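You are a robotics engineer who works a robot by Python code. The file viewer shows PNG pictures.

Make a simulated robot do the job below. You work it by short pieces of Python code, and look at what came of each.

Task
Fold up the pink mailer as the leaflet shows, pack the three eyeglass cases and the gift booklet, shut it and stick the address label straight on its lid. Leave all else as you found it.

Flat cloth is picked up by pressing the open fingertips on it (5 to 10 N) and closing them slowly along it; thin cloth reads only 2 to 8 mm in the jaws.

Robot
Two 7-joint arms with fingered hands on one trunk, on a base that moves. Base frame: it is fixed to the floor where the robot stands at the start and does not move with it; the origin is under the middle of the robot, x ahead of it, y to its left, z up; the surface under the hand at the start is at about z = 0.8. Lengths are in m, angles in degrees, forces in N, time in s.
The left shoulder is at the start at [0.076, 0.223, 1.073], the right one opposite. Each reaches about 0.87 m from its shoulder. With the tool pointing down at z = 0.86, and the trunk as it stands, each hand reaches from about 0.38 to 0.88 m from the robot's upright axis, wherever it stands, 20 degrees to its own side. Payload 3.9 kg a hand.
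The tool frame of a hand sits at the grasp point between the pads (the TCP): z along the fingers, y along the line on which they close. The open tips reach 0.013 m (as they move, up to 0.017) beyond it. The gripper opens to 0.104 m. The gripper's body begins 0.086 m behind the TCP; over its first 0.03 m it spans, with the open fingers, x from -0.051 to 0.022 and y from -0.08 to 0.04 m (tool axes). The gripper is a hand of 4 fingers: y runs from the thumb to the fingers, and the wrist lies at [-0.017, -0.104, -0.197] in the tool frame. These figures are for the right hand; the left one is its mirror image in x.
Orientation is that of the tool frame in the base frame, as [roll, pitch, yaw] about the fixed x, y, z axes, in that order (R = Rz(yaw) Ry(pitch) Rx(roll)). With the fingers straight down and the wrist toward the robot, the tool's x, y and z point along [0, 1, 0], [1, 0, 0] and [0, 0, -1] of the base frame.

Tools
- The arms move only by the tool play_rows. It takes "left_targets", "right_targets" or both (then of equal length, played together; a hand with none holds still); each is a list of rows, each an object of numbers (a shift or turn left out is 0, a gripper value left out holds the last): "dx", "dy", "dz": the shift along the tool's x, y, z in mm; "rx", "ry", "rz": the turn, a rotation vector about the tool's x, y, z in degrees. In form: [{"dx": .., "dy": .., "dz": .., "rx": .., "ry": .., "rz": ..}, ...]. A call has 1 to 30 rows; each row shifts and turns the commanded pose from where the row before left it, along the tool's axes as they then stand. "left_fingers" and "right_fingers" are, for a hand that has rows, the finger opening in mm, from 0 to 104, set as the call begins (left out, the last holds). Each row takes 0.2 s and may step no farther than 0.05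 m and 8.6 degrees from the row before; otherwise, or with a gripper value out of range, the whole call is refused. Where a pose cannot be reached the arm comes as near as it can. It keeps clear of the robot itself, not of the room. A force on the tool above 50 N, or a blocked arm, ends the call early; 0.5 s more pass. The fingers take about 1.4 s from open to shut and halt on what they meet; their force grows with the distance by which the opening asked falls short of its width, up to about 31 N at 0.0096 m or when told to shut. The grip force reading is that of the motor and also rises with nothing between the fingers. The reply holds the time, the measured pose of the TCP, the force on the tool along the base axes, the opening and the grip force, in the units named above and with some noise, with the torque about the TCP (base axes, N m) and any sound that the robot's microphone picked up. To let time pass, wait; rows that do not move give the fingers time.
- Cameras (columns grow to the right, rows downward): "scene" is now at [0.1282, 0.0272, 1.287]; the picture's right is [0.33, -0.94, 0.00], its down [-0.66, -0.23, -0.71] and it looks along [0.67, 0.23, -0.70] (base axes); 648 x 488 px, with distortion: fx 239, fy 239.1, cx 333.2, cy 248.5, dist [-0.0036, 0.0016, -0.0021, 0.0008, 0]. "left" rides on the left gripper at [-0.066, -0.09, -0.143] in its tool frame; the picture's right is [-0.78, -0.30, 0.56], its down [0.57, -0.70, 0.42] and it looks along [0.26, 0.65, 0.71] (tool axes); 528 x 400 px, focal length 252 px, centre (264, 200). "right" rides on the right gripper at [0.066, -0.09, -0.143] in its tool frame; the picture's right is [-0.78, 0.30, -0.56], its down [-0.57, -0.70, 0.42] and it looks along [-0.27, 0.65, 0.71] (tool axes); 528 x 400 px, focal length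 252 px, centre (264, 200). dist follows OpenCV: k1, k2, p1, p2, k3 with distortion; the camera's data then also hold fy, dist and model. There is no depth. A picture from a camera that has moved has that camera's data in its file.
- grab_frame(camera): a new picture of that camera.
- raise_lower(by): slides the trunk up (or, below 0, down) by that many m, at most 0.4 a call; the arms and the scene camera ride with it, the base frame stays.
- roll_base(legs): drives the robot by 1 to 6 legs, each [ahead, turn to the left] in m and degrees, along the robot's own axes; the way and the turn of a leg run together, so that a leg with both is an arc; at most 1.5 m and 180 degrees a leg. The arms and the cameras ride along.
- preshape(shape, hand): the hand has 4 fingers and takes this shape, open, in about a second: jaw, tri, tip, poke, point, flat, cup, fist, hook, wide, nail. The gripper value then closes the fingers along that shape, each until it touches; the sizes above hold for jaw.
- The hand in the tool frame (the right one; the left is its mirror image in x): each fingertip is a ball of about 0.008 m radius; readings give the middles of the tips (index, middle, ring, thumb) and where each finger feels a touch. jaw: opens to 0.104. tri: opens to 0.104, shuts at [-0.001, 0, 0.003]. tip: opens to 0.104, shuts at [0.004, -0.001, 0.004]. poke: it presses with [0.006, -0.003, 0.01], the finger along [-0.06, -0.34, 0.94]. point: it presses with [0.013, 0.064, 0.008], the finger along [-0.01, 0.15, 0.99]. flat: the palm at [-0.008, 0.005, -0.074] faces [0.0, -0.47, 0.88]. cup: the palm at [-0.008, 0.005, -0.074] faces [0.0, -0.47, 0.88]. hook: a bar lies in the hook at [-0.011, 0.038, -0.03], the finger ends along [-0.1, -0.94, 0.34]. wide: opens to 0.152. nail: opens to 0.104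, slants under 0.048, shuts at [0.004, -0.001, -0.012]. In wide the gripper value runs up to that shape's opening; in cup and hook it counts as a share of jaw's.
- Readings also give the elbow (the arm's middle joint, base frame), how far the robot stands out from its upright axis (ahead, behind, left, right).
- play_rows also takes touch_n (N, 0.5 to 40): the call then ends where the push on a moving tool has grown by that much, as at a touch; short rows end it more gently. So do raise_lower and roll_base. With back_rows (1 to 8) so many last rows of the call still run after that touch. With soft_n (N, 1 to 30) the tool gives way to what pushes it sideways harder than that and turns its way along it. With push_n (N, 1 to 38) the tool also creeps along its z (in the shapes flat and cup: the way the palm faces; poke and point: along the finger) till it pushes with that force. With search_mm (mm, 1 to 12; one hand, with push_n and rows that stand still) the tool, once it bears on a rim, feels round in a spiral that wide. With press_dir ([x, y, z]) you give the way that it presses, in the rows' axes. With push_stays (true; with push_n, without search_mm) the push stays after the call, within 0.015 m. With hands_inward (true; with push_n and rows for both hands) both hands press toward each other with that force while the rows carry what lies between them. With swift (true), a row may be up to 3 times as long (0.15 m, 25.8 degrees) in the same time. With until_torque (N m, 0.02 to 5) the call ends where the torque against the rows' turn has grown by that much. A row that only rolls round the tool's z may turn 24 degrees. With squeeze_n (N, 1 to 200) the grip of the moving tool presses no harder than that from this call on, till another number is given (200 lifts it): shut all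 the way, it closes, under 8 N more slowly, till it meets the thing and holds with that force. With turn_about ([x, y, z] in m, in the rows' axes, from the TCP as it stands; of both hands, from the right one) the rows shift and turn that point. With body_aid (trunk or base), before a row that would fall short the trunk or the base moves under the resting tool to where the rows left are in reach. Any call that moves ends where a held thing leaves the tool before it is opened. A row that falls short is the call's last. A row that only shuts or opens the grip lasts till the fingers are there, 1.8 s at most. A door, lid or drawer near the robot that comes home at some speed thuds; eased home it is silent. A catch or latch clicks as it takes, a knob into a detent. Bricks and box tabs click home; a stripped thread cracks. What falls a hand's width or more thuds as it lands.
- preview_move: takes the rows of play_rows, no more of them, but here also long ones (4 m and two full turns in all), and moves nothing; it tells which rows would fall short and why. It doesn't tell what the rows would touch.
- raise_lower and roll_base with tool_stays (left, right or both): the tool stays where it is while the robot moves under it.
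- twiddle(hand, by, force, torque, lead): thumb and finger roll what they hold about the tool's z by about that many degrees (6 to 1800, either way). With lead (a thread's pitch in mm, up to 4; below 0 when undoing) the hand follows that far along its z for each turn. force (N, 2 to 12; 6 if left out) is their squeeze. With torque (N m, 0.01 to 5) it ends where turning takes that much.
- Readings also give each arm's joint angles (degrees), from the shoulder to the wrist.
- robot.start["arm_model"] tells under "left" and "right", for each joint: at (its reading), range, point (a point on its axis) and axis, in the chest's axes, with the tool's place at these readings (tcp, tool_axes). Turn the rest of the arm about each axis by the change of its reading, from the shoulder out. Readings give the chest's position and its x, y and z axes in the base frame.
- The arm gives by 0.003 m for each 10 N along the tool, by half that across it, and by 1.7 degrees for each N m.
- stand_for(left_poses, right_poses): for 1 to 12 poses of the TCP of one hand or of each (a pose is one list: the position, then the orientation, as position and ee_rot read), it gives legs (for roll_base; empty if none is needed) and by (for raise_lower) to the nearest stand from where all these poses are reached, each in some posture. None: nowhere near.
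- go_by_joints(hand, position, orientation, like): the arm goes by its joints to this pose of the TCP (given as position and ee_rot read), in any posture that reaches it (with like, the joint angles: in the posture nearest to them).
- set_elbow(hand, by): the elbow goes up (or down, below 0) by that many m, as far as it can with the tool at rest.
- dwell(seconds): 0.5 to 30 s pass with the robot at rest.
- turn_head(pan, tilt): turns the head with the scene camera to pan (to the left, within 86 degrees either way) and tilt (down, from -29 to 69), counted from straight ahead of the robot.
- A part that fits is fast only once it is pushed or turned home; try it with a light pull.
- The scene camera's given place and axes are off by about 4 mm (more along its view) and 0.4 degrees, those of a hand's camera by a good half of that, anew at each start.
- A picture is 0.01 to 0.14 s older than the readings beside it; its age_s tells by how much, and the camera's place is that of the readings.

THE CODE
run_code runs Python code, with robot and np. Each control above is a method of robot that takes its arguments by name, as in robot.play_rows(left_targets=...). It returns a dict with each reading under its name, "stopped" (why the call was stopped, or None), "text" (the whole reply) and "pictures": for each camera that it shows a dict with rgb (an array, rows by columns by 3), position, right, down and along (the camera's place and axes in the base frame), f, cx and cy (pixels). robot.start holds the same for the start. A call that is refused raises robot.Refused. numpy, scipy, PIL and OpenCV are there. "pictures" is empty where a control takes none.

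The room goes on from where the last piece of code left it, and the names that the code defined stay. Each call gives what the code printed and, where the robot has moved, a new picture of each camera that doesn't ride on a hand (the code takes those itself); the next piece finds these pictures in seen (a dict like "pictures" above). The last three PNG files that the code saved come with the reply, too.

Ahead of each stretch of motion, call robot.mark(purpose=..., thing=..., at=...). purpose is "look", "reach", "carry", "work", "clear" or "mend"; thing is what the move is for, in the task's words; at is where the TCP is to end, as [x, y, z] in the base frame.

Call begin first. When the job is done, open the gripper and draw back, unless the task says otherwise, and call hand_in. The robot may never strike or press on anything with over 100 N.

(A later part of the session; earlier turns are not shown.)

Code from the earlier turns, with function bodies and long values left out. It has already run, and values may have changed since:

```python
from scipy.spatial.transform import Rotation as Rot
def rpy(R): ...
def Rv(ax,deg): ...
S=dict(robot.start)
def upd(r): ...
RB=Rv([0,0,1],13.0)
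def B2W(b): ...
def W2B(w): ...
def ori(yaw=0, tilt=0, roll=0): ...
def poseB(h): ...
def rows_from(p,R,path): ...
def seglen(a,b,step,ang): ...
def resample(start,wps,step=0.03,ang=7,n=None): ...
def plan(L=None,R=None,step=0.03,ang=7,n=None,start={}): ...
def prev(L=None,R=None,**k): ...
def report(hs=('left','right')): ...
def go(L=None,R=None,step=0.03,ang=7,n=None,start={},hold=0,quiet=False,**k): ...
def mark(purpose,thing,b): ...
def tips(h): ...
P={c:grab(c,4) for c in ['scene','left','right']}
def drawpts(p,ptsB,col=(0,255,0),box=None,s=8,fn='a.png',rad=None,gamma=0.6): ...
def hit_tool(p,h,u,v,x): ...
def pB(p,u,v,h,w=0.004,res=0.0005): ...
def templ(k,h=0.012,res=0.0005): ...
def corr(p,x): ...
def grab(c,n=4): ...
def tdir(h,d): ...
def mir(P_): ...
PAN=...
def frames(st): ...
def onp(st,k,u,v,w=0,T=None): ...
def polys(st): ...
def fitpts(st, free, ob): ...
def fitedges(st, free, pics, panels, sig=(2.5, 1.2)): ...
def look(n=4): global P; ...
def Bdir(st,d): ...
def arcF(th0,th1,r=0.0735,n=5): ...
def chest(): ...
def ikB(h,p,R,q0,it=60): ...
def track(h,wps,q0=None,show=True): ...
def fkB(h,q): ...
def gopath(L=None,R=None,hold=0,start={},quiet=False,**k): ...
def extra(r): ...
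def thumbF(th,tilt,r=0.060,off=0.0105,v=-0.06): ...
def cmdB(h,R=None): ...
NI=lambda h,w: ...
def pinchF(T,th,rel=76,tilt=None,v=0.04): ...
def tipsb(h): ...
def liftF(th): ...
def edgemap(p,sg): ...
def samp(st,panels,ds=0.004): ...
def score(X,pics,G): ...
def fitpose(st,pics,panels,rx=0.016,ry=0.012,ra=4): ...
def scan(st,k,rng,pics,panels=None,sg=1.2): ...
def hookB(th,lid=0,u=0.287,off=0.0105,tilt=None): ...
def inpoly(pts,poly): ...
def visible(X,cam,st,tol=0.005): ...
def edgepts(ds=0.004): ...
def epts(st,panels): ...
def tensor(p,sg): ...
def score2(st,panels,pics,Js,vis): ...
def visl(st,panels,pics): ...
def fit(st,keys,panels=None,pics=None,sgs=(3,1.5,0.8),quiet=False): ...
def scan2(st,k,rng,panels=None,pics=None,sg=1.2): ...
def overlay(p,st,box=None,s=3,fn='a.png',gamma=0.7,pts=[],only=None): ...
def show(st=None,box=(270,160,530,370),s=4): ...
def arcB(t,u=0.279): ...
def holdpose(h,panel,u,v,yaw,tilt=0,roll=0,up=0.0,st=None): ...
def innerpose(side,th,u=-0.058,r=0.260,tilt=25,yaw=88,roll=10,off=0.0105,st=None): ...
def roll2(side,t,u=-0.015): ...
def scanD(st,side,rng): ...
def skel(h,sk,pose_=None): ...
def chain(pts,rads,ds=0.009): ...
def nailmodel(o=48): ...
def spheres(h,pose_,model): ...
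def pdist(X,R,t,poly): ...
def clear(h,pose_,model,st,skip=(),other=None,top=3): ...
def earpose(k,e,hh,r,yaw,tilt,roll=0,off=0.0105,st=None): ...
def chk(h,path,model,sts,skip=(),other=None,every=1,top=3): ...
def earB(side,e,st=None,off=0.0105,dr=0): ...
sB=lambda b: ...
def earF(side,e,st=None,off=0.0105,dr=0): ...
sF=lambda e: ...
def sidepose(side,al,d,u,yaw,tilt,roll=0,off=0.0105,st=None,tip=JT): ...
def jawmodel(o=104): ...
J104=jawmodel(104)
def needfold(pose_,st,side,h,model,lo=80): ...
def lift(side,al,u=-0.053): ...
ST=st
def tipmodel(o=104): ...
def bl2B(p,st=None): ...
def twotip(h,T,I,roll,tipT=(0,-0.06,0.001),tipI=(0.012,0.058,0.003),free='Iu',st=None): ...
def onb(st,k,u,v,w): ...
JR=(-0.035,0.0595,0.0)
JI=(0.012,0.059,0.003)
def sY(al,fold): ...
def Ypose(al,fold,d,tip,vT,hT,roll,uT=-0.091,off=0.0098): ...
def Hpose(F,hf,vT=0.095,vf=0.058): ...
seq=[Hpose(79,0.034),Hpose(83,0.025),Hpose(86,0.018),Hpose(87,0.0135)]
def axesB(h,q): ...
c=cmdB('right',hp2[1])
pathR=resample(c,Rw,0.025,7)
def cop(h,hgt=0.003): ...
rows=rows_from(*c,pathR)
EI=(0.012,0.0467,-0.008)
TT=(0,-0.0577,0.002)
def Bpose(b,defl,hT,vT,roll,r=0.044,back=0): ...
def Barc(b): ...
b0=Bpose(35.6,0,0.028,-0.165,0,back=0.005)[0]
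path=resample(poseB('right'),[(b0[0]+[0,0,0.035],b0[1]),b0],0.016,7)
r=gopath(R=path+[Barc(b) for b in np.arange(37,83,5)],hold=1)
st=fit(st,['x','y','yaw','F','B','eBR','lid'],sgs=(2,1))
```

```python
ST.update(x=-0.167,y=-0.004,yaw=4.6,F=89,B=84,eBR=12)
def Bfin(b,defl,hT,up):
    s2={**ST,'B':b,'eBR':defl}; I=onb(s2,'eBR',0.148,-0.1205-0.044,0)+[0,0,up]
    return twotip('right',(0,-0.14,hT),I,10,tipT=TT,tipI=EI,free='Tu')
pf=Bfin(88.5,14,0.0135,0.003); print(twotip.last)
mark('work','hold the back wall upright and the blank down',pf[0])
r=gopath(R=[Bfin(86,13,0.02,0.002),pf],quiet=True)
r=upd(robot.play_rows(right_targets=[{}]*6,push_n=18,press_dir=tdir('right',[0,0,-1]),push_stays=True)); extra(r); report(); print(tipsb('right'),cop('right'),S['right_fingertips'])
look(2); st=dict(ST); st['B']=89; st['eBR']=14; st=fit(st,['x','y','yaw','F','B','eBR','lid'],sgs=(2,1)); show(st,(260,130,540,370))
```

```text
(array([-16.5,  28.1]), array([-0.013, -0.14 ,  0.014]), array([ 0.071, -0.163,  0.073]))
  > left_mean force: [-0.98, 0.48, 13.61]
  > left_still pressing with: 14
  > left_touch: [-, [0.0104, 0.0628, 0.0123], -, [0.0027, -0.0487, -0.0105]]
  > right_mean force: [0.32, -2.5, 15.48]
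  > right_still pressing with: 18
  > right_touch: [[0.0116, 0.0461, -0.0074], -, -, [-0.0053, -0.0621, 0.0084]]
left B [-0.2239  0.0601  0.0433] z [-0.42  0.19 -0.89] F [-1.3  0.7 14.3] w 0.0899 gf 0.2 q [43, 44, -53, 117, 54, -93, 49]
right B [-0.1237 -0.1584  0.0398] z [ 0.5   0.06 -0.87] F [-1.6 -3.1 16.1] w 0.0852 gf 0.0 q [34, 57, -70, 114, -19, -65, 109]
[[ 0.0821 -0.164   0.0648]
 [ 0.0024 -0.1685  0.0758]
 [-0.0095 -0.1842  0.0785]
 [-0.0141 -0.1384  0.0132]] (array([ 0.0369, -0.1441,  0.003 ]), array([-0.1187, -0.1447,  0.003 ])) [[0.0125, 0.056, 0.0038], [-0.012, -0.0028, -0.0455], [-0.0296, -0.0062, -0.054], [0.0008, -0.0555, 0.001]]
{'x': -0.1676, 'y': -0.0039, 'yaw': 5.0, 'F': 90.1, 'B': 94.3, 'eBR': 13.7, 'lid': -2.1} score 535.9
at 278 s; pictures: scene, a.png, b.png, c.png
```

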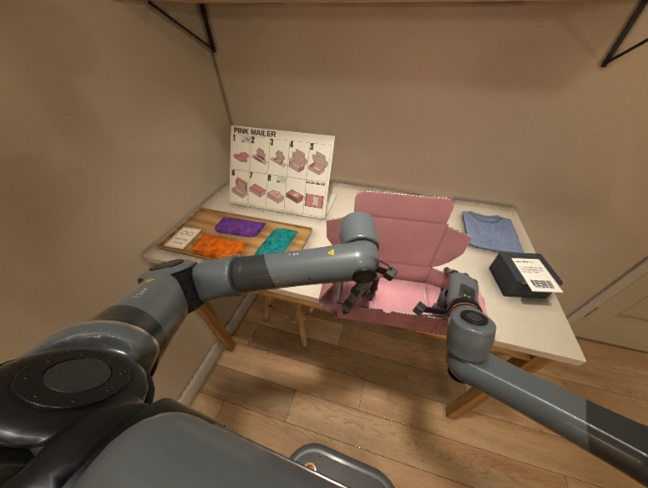

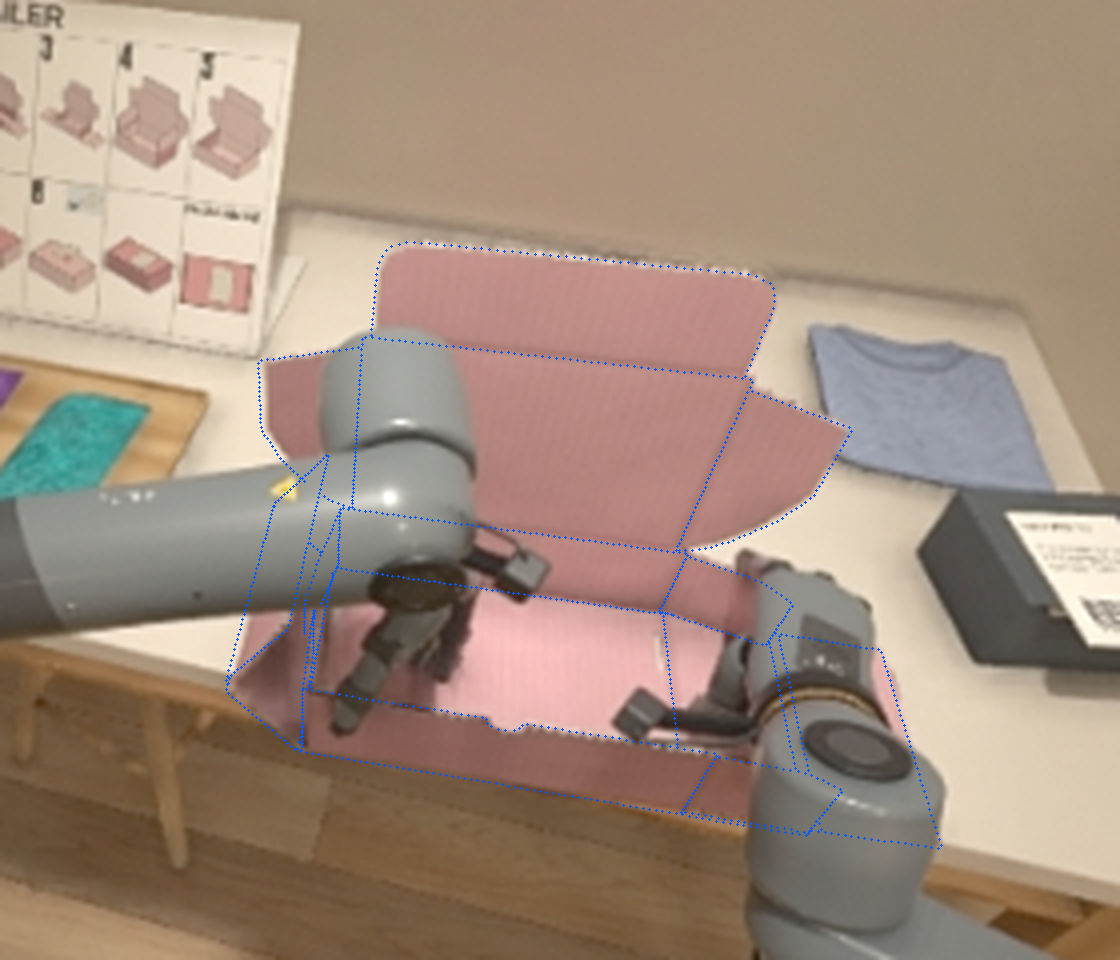

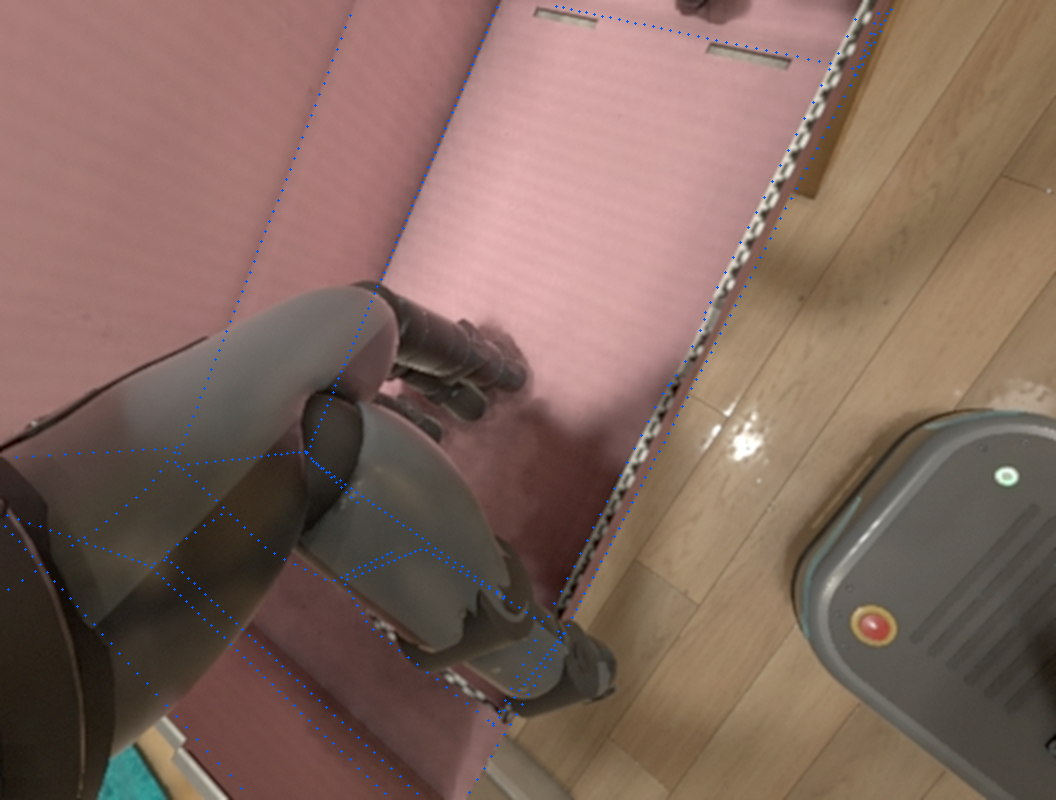

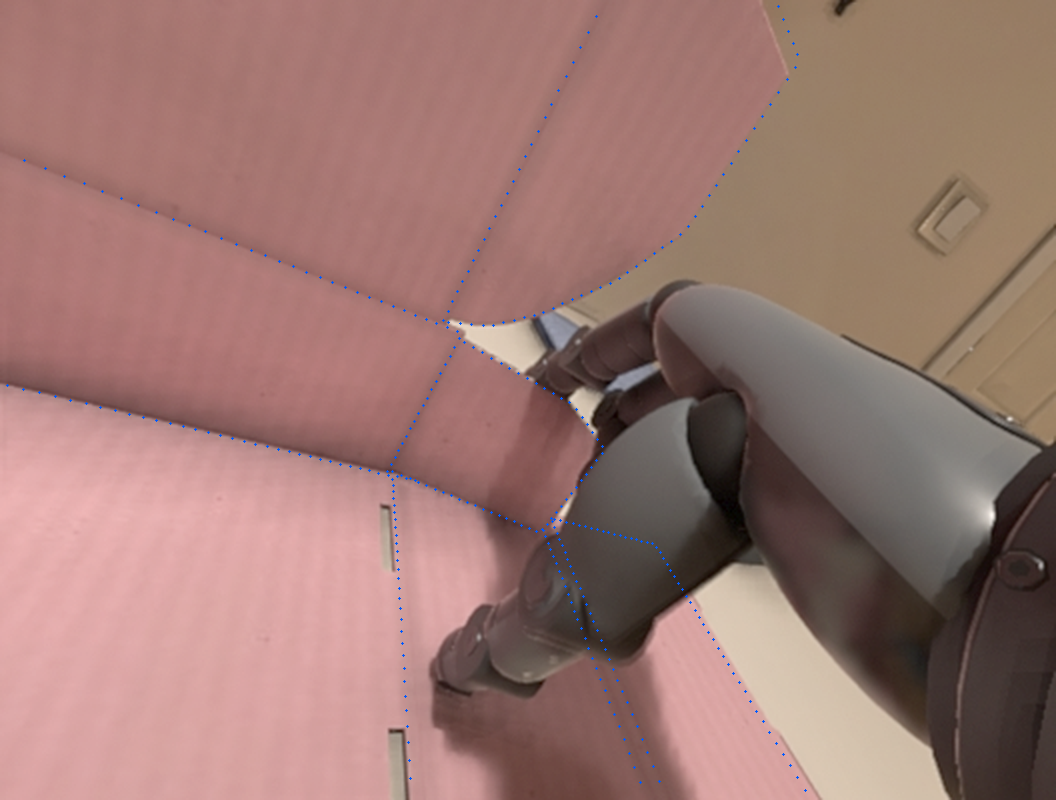

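```python
ST.update(x=-0.1673,y=-0.004,yaw=4.85,F=90,B=91.5,eBR=14,lid=0,eBL=88,eFL=87)
SU2=dict(ST); ORT=spheres('right',poseB('right'),tipmodel(100))
JT=np.array([0,-0.0585,0.001])
def thumbpose(yaw,tilt,roll,vT,hT,F=89.5):
    R=ori(ST['yaw']+yaw,tilt,roll); s2={**ST,'F':F}; T=frames(s2)['F']; uT=-0.12
    for i in range(6):
        p=bl2B((uT,vT,hT))-R@JT; X,r,names=spheres('left',(p,R),jawmodel(101)); m=np.array([n in('thumb','ttip') for n in names])
        uT+=(pdist(X[m],*T,PAN['F'][3])-r[m]-0.0015).min()
    thumbpose.uT=uT
    return bl2B((uT,vT,hT))-R@JT,R
def Ypose(al,fold,d,tip,vT,hT,roll,uT=-0.0905,off=0.0098):
    s2=sY(al,fold); I=onb(s2,'iL',0,0.201+d,-off)
    return twotip('left',(uT,vT,hT),I,roll,tipI=tip,tipT=JT),s2
y0=Ypose(52,71.5,0.062,JI,0.103,0.058,-42,off=0.014)[0]; print(twotip.last)
K=np.array([(-30,-27,0,0.093,0.071),(-30,-18,0,0.094,0.067),(-29,0,0,0.096,0.062),(-27,22,-4,0.098,0.060),(-23,42,-15,0.10,0.059),(-14,50,-30,0.102,0.058),(-4,47,-42,0.103,0.058),(*twotip.last[0],-42,0.103,0.058)])
cum=np.r_[0,np.cumsum(np.linalg.norm(np.diff(K[:,:3],axis=0),axis=1))]
sw=[thumbpose(*[np.interp(t,cum,K[:,j]) for j in range(5)]) for t in np.linspace(0,cum[-1],int(cum[-1]/7)+2)]
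chk('left',sw,J104,ST,[('ttip','F'),('thumb','F')],ORT)
YA=[(52,72,0.062,JI,0.103,0.058,-42),(63,75,0.062,JI,0.103,0.058,-34),(74,79,0.062,JI,0.103,0.058,-20),(84,85,0.062,JI,0.103,0.058,-8),(90,95,0.022,JR,0.103,0.058,0),(90,110,0.03,JR,0.103,0.058,0),(90,128,0.036,JR,0.103,0.058,0),(90,143,0.038,JR,0.103,0.058,3)]
Ys=[Ypose(*a)[0] for a in YA]
cA=cmdB('left',seq[-1][1]); print(cA[0],poseB('left')[0])
print(len(sw),robot.preview_move(left_targets=rows_from(*cA,sw+Ys))['text'].split('\n')[0])
print([np.round(list(r_.values()),1) for r_ in rows_from(*cA,sw[:2])])
```

```text
(array([ 1.9, 42.1]), array([-0.09 ,  0.103,  0.058]), array([-0.003,  0.149,  0.124]))
0 [-0.22   0.058  0.045] [('mtip-floor', 4), ('itip-floor', 4), ('mtip-table', 7)]
1 [-0.218  0.058  0.049] [('mtip-floor', 13), ('itip-floor', 13), ('mtip-table', 16)]
2 [-0.215  0.058  0.053] [('ttip-eFL', 19), ('thumb-eFL', 19), ('itip-floor', 24)]
3 [-0.213  0.059  0.058] [('ttip-eFL', 18), ('thumb-eFL', 18), ('palm-iL', 32)]
4 [-0.212  0.06   0.063] [('thumb-eFL', 17), ('ttip-eFL', 17), ('thumb-iL', 29)]
5 [-0.212  0.062  0.069] [('thumb-eFL', 16), ('ttip-eFL', 16), ('thumb-iL', 25)]
6 [-0.213  0.064  0.075] [('thumb-eFL', 15), ('ttip-eFL', 16), ('thumb-iL', 20)]
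7 [-0.214  0.066  0.081] [('thumb-eFL', 14), ('ttip-eFL', 15), ('thumb-iL', 17)]
8 [-0.216  0.07   0.086] [('thumb-iL', 13), ('thumb-eFL', 14), ('ttip-eFL', 15)]
9 [-0.218  0.075  0.091] [('thumb-iL', 11), ('thumb-eFL', 13), ('ttip-eFL', 15)]
10 [-0.22   0.08   0.095] [('ring-iL', 10), ('thumb-iL', 12), ('rtip-iL', 13)]
11 [-0.222  0.087  0.098] [('rtip-iL', 0), ('ring-iL', 1), ('thumb-eFL', 14)]
12 [-0.223  0.095  0.098] [('rtip-iL', -6), ('ring-iL', 2), ('middle-iL', 9)]
13 [-0.225  0.102  0.098] [('mtip-iL', -4), ('middle-iL', 2), ('rtip-iL', 4)]
14 [-0.226  0.11   0.096] [('mtip-iL', -1), ('itip-iL', 6), ('middle-iL', 8)]
15 [-0.227  0.116  0.093] [('itip-iL', -1), ('mtip-iL', 5), ('index-iL', 7)]
16 [-0.228  0.121  0.09 ] [('itip-iL', 4), ('mtip-iL', 10), ('ttip-eFL', 12)]
17 [-0.227  0.123  0.088] [('itip-iL', 4), ('mtip-iL', 10), ('ttip-eFL', 12)]
[-0.2249201   0.06053506  0.0377704 ] [-0.22391356  0.06010684  0.0433    ]
18 every row is in reach
[array([ 0.2,  1. , -9.2, -1.8,  0.4,  0.7]), array([ 0.7,  0.5, -4.1, -6.8,  0. , -0. ])]
at 280 s; pictures: scene
```

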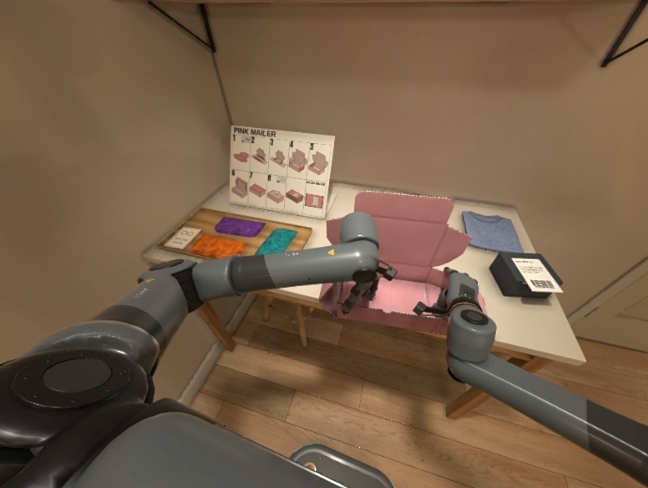

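```python
K=np.array([(-30,-27,0,0.093,0.071),(-30,-18,0,0.094,0.067),(-29,0,0,0.095,0.063),(-28,22,0,0.096,0.061),(-25,42,-1,0.097,0.061),(-14,52,-11,0.099,0.061),(-2,53,-28,0.102,0.060),(2,47,-39,0.103,0.059),(2,42.5,-42,0.103,0.058)])
cum=np.r_[0,np.cumsum(np.linalg.norm(np.diff(K[:,:3],axis=0),axis=1))]
sw=[thumbpose(*[np.interp(t,cum,K[:,j]) for j in range(5)]) for t in np.linspace(0,cum[-1],int(cum[-1]/7.4)+2)]
chk('left',sw[8:],J104,ST,[('ttip','F'),('thumb','F')],ORT)
print(len(sw),robot.preview_move(left_targets=rows_from(*cA,sw+Ys))['text'].split('\n')[0])
print(max(np.linalg.norm([r_['rx'],r_['ry'],r_['rz']]) for r_ in rows_from(*cA,sw)))
q=track('left',sw[::3]+[sw[-1]])
```

```text
0 [-0.219  0.066  0.09 ] [('ttip-eFL', 17), ('thumb-eFL', 17), ('thumb-iL', 22)]
1 [-0.222  0.068  0.096] [('ttip-eFL', 17), ('thumb-eFL', 17), ('thumb-iL', 24)]
2 [-0.225  0.072  0.101] [('ttip-eFL', 16), ('thumb-eFL', 17), ('thumb-iL', 27)]
3 [-0.227  0.08   0.104] [('ttip-eFL', 16), ('thumb-eFL', 17), ('rtip-iL', 17)]
4 [-0.229  0.087  0.106] [('rtip-iL', 11), ('ttip-eFL', 15), ('thumb-eFL', 17)]
5 [-0.23   0.095  0.106] [('rtip-iL', 11), ('ttip-eFL', 14), ('mtip-iL', 15)]
6 [-0.231  0.103  0.105] [('mtip-iL', 8), ('ttip-eFL', 14), ('middle-iL', 15)]
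7 [-0.232  0.111  0.103] [('mtip-iL', 12), ('ttip-eFL', 13), ('itip-iL', 13)]
8 [-0.232  0.117  0.099] [('itip-iL', 9), ('ttip-eFL', 13), ('thumb-eFL', 15)]
9 [-0.231  0.122  0.094] [('itip-iL', 9), ('ttip-eFL', 12), ('thumb-eFL', 14)]
10 [-0.227  0.123  0.088] [('itip-iL', 5), ('mtip-iL', 11), ('ttip-eFL', 12)]
19 every row is in reach
7.339156483992661
[-0.22   0.058  0.045] [59, 54, -69, 118, 65, -79, 54] marg 25 err 0.0 0.0 elbow [-0.37  0.39  0.3 ] wrist [-0.22  0.08  0.27]
[-0.213  0.058  0.059] [49, 63, -69, 131, 39, -68, 64] marg 13 err 0.0 0.0 elbow [-0.41  0.43  0.29] wrist [-0.28  0.11  0.27]
[-0.214  0.061  0.078] [31, 66, -64, 137, 4, -59, 73] marg 7 err 0.0 0.0 elbow [-0.47  0.46  0.25] wrist [-0.35  0.14  0.24]
[-0.222  0.068  0.096] [7, 61, -54, 134, -36, -48, 85] marg 9 err 0.0 0.0 elbow [-0.55  0.47  0.2 ] wrist [-0.4   0.16  0.19]
[-0.229  0.087  0.106] [-11, 47, -44, 128, -68, -45, 105] marg 16 err 0.0 0.0 elbow [-0.64  0.43  0.15] wrist [-0.44  0.15  0.15]
[-0.232  0.111  0.103] [-19, 38, -41, 125, -79, -51, 122] marg 19 err 0.0 0.0 elbow [-0.68  0.39  0.12] wrist [-0.45  0.14  0.13]
[-0.227  0.123  0.088] [-27, 27, -32, 125, -71, -36, 125] marg 18 err 0.0 0.0 elbow [-0.73  0.35  0.11] wrist [-0.44  0.16  0.13]
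[-0.227  0.123  0.088] [-30, 22, -30, 125, -72, -32, 122] marg 18 err 0.0 0.0 elbow [-0.74  0.32  0.11] wrist [-0.44  0.16  0.13]
at 283 s; pictures: scene
```

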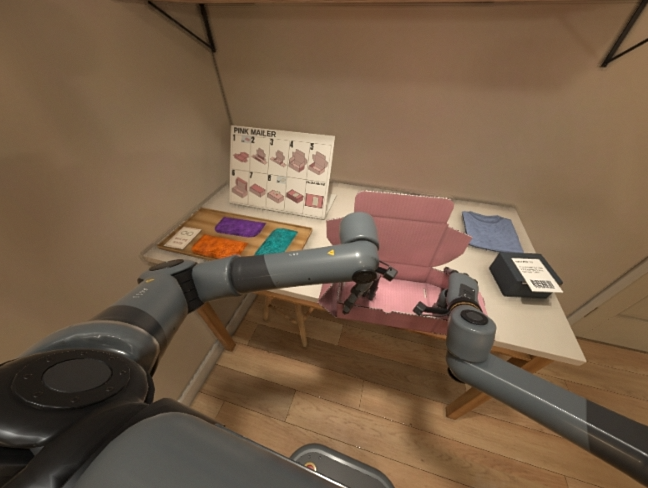

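```python
def cmdB(h,R=None):
    p,Rm_=poseB(h); F=np.array(S.get(h+'_force'))@RB; M=np.array(S[h+'_moment'])@RB
    if np.linalg.norm(F)<2.5: return p,(Rm_ if R is None else R)
    z=Rm_[:,2]; Fz=(F@z)*z
    return p-Fz*0.00062-(F-Fz)*0.00028,(Rot.from_rotvec(-np.radians(1.7*M)).as_matrix()@Rm_ if R is None else R)
cA=cmdB('left',seq[-1][1])
mark('reach','left inner panel of the mailer',sw[-1][0])
r=gopath(L=sw[:7],start={'left':cA}); print(sw[6][0],tipsb('left'))
if not r['stopped'] and np.linalg.norm(S['left_force'])<5:
    r=gopath(L=sw[7:]); print(sw[-1][0],tipsb('left')); report(['right'])
look(2); st=fit(ST,['x','y','yaw','F','B','sL','bL'],sgs=(2,1)); show(st,(260,130,540,370))
```

```text
> left_touch: [-, -, -, [0.0031, -0.0492, 0.002]]
  > right_still pressing with: 18
  > right_touch: [[0.0109, 0.0471, -0.0071], -, -, [-0.0059, -0.0588, 0.0081]]
left B [-0.2145  0.0613  0.0773] z [ 0.24 -0.1  -0.97] F [-2.8 -1.1  0.4] w 0.0895 gf 0.1 q [18, 57, -52, 137, 4, -63, 61]
[-0.21373294  0.06134277  0.07788541] [[ 0.0032  0.0314  0.0895]
 [ 0.0153  0.0512  0.09  ]
 [ 0.0253  0.0731  0.0935]
 [-0.09    0.0932  0.0624]]
  > left_touch: [-, -, -, [-0.0009, -0.0495, 0.0063]]
  > right_still pressing with: 18
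  > right_touch: [[0.0115, 0.0472, -0.0078], -, -, [-0.0063, -0.0593, 0.0095]]
left B [-0.2288  0.1235  0.0909] z [ 0.73 -0.41 -0.55] F [-1.1 -0.4  0.7] w 0.0895 gf 0.1 q [-23, 35, -35, 126, -68, -43, 129]
[-0.2274048   0.12277621  0.08791849] [[-0.0058  0.15    0.1264]
 [-0.0056  0.1678  0.1116]
 [-0.0094  0.1872  0.0972]
 [-0.0904  0.1047  0.0625]]
right B [-0.1221 -0.1577  0.0386] z [ 0.49  0.06 -0.87] F [-2.1 -1.6 17.9] w 0.0924 gf 0.1 q [34, 57, -70, 114, -19, -65, 109]
{'x': -0.1661, 'y': -0.0082, 'yaw': 5.3, 'F': 89.8, 'B': 92.3, 'sL': 51.7, 'bL': 33.4} score 741.9
at 291 s; pictures: scene, a.png, b.png, c.png
```

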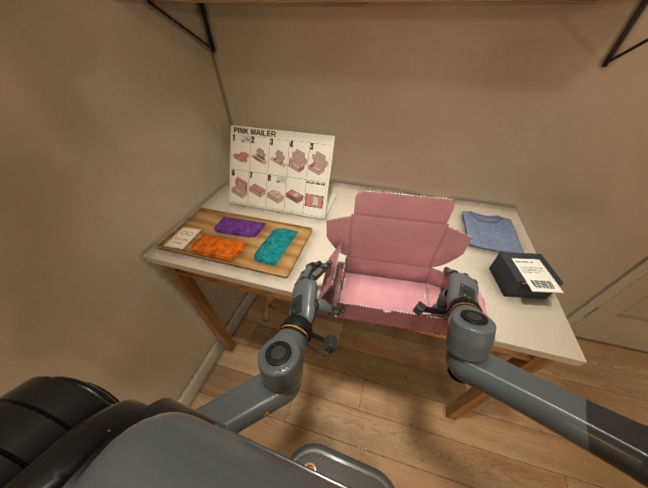

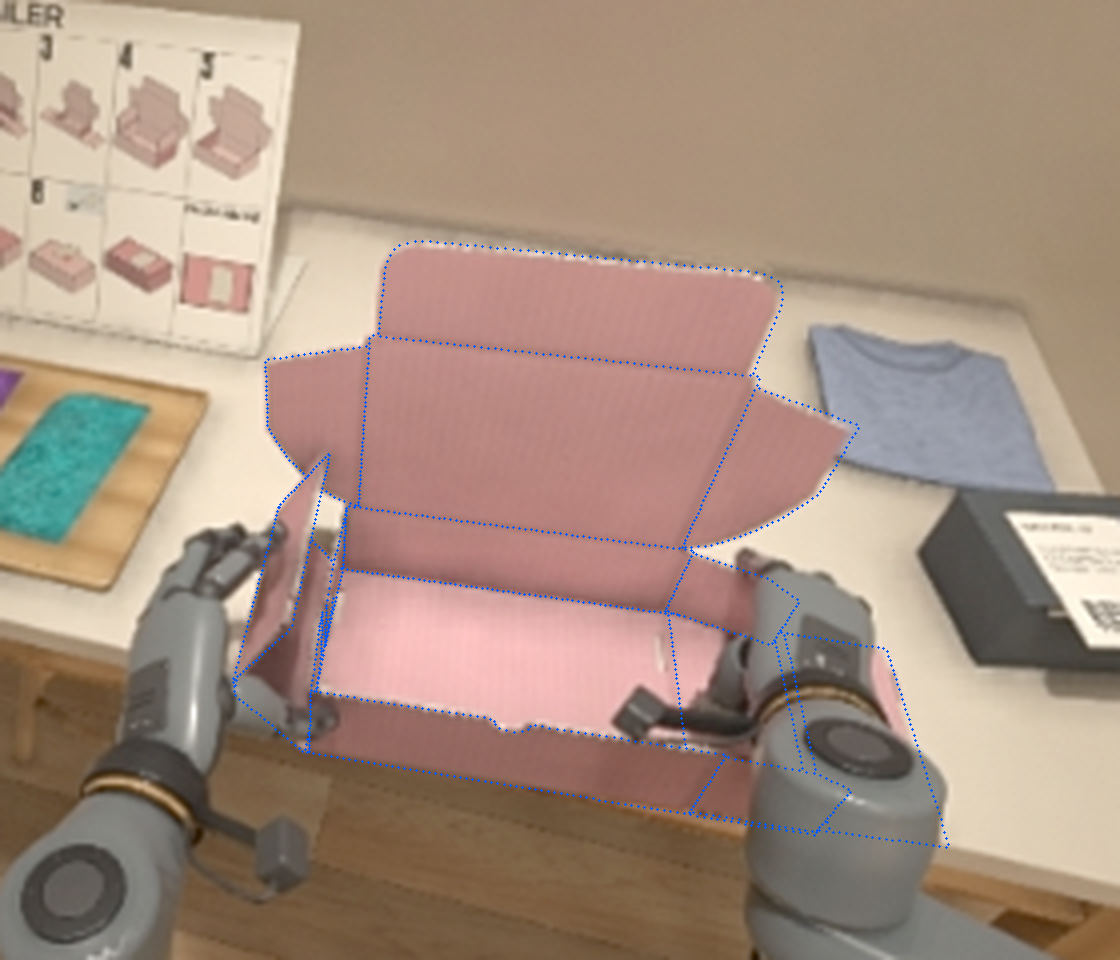

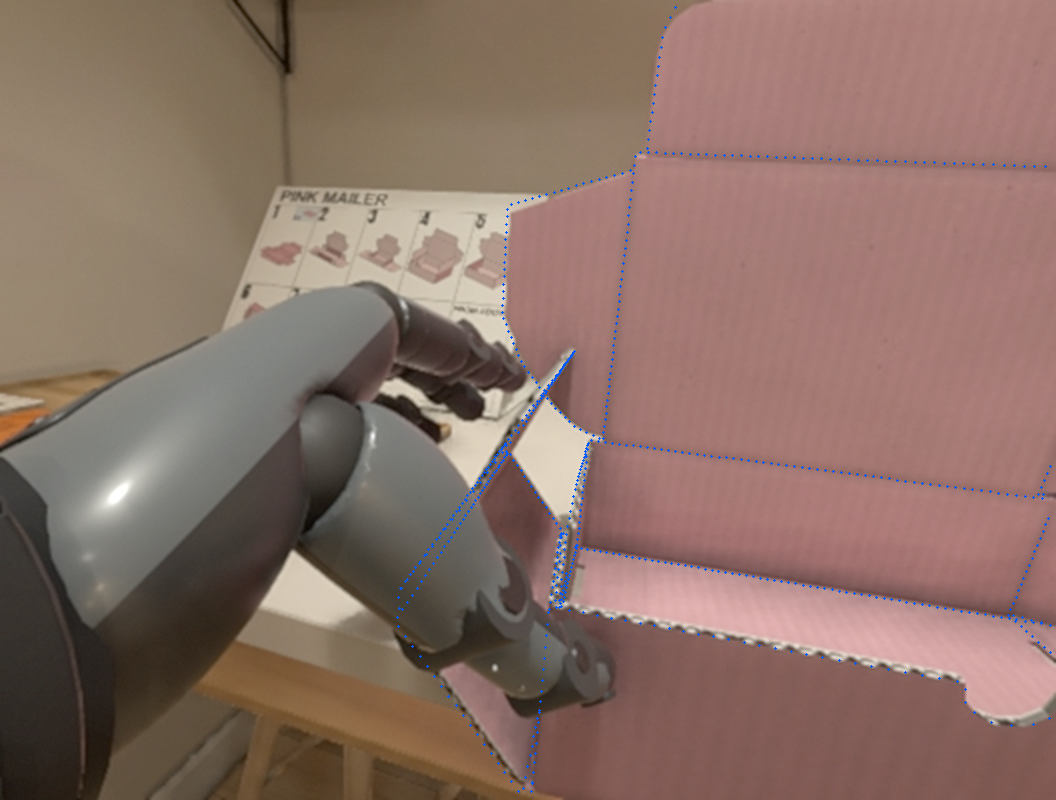

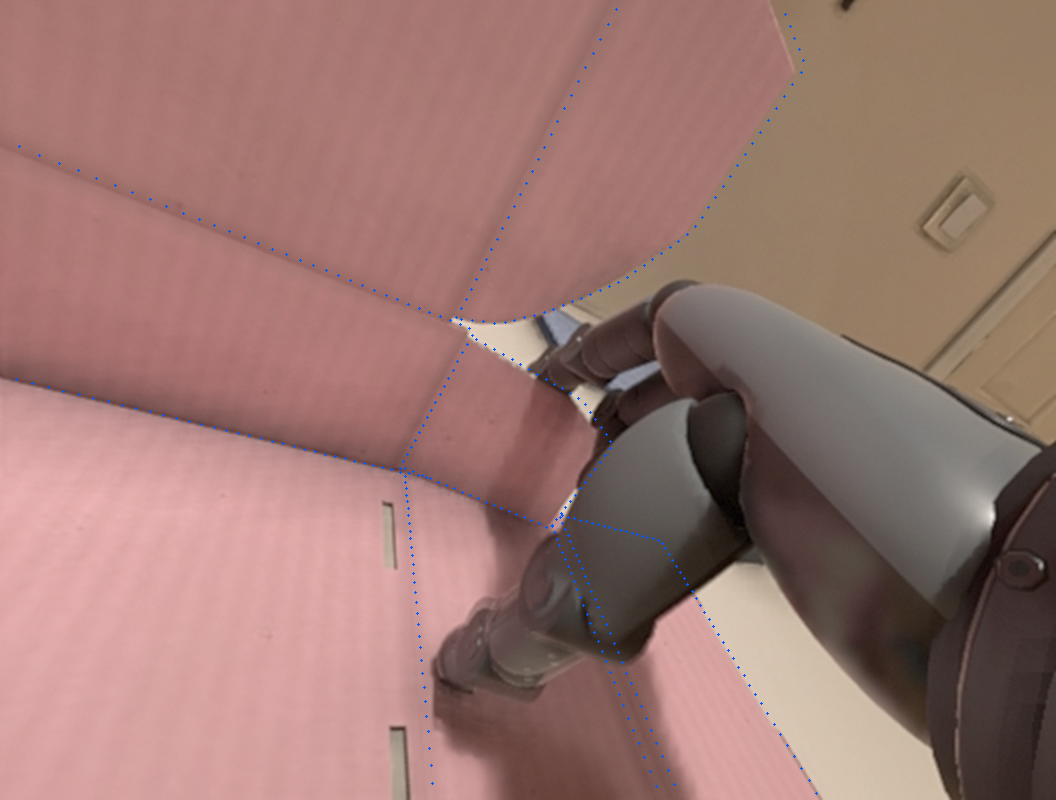

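```python
ST.update(x=-0.1663,y=-0.008,yaw=5.2,F=90,B=92,sL=51.7,bL=34.5,iL=35); SU2=dict(ST)
YA=[(52,70,0.062,JI,0.103,0.059,-42),(63,73,0.062,JI,0.103,0.059,-34),(74,78,0.062,JI,0.103,0.059,-20),(83,85,0.062,JI,0.103,0.059,-8),(89,95,0.022,JR,0.103,0.058,-1),(89,110,0.03,JR,0.103,0.058,0),(89,128,0.036,JR,0.103,0.058,0),(89,143,0.038,JR,0.103,0.058,3)]
Ys=[Ypose(*a)[0] for a in YA]
mark('work','left side wall and inner panel of the mailer',Ys[4][0])
r=go(L=Ys[:5],step=0.008,ang=4.5,hold=1); print(Ys[4][0],tipsb('left')); report(['right'])
look(2); st=dict(ST); st['sL']=scan2(st,'sL',np.arange(60,100,1.5),['sL']); st=scanD(st,'L',range(70,130,3)); st=fit(st,['x','y','yaw','F','B','sL','bL'],sgs=(2,1)); show(st,(260,130,540,370))
```

```text
> left_touch: [-, [0.0068, 0.0656, 0.0129], -, [0.0011, -0.0494, 0.0024]]
  > right_still pressing with: 18
  > right_touch: [[0.011, 0.0471, -0.0065], -, -, [-0.006, -0.0584, 0.0096]]
left B [-0.2115  0.0763  0.0746] z [ 0.26 -0.07 -0.96] F [-1.3  4.5  4.6] w 0.0898 gf 0.0 q [16, 53, -52, 136, -4, -71, 67]
[-0.21100763  0.0735762   0.07416643] [[ 0.0129  0.0587  0.0878]
 [ 0.0233  0.0798  0.0875]
 [ 0.0276  0.1035  0.0913]
 [-0.0885  0.1036  0.0583]]
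right B [-0.122  -0.1573  0.0385] z [ 0.49  0.05 -0.87] F [-0.8 -2.8 17.7] w 0.0923 gf 0.0 q [34, 56, -70, 114, -19, -65, 109]
sL [(90.0, 24.2), (66.0, 10.0)]
[(16.2, 91), (17.4, 94), (20.2, 100), (20.8, 97)]
{'x': -0.1648, 'y': -0.0053, 'yaw': 4.6, 'F': 91.9, 'B': 92.9, 'sL': 91.2, 'bL': 50.1} score 635.6
at 297 s; pictures: scene, a.png, b.png, c.png
```

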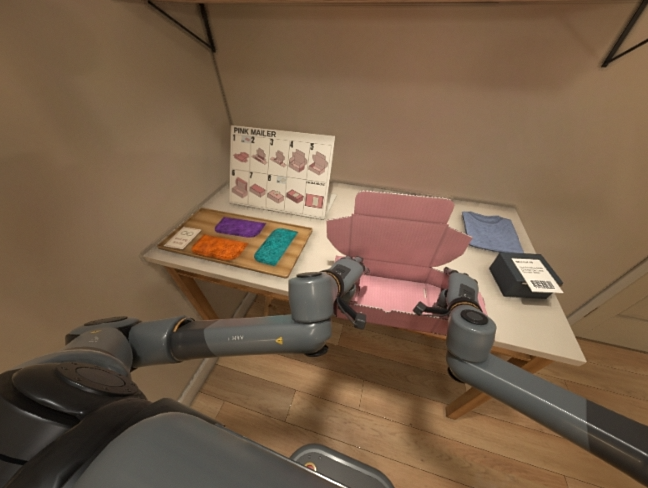

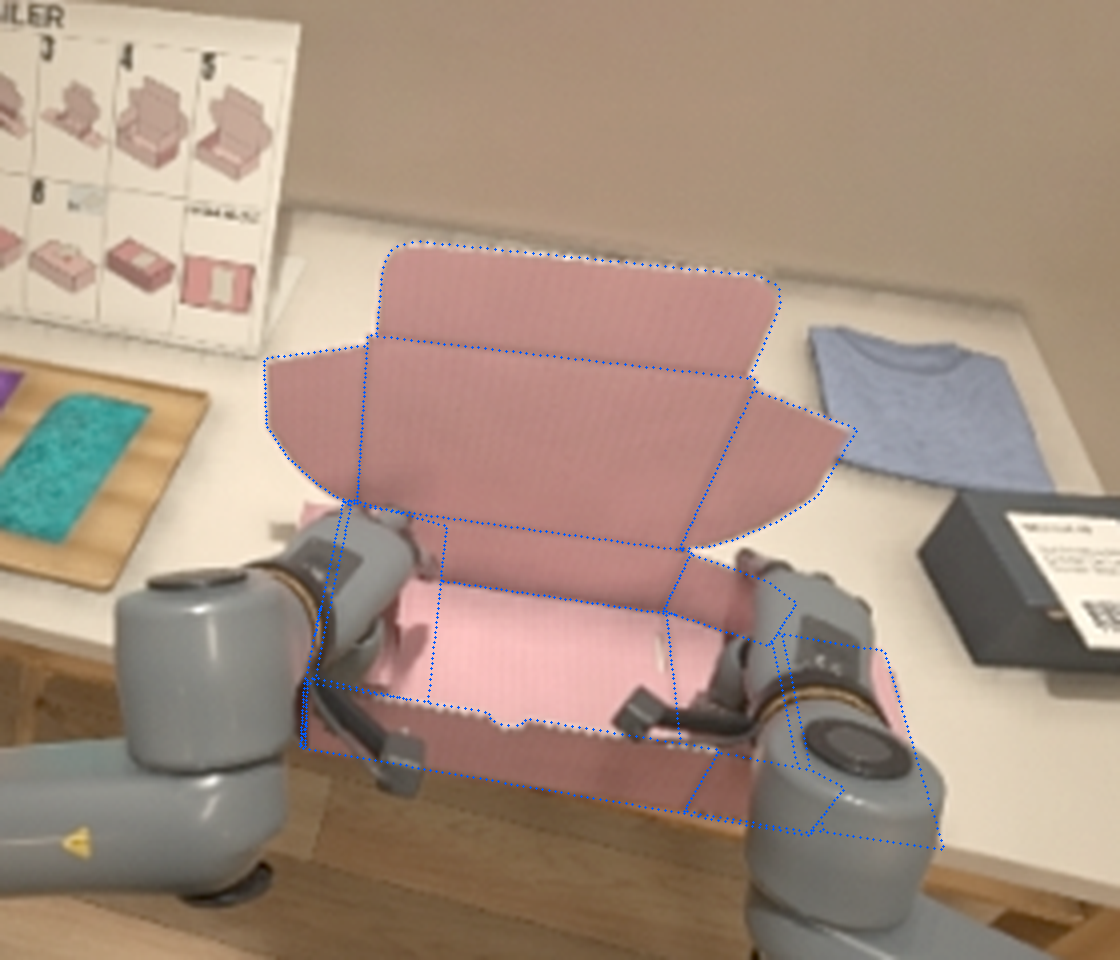

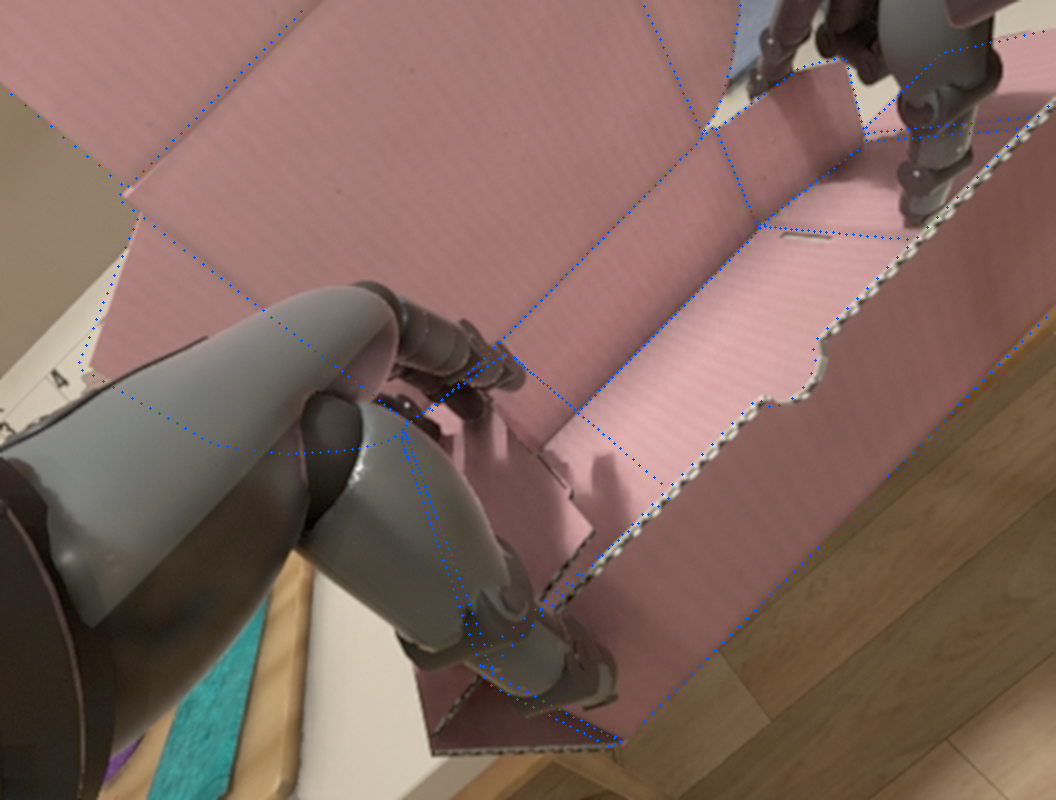

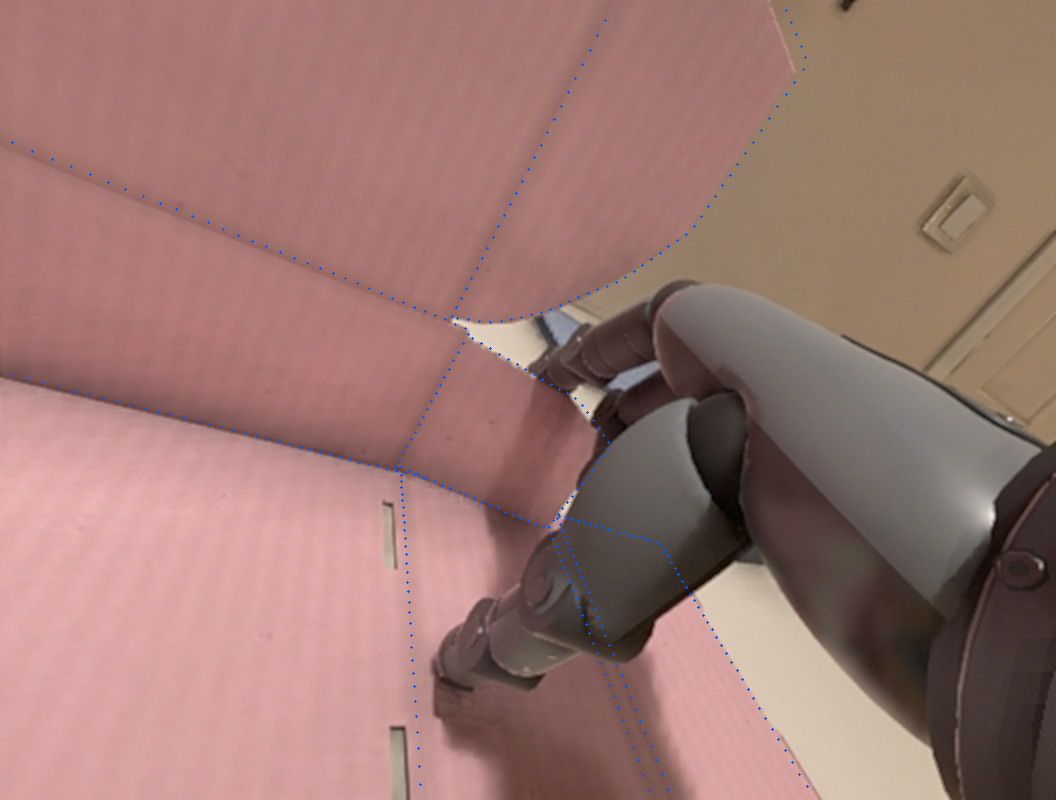

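```python
ST.update(x=-0.1653,y=-0.0065,yaw=4.8,F=91,B=92.5)
def scanS(st,side,als,folds):
    pics=list(P.values()); Js=[tensor(p,1.5) for p in pics]; res=[]; pn=['s'+side,'i'+side]
    for al in als:
        for a in folds:
            s2={**st,'s'+side:al,'b'+side:a/2,'i'+side:a/2}; res.append((round(score2(s2,pn,pics,Js,visl(s2,pn,pics)),1),al,a))
    print(sorted(res)[-5:]); _,al,a=max(res); return {**st,'s'+side:float(al),'b'+side:a/2,'i'+side:a/2}
st=scanS(ST,'L',range(45,80,3),range(85,135,4)); st=fit(st,['sL','bL','iL'],['sL','bL','iL'],sgs=(1.5,0.8))
overlay(P['left'],st,(160,150,400,400),5,'b.png'); overlay(P['left'],None,(160,150,400,400),5,'c.png'); overlay(P['scene'],st,(300,235,400,335),10,'a.png')
R_,t_=frames(st)['iL']; print((tips('left')-t_)@R_)
```

```text
[(34.5, 72, 117), (35.8, 72, 109), (36.7, 72, 105), (37.3, 69, 117), (37.5, 72, 113)]
{'sL': 69.2, 'bL': 57.4, 'iL': 57.6} score 47.4
[[ 0.01132038  0.29140109 -0.01756254]
 [ 0.02164664  0.27023768 -0.01565249]
 [ 0.02572517  0.24627548 -0.01776642]
 [-0.09032635  0.24941377  0.01516754]]
at 297 s; pictures: b.png, c.png, a.png
```

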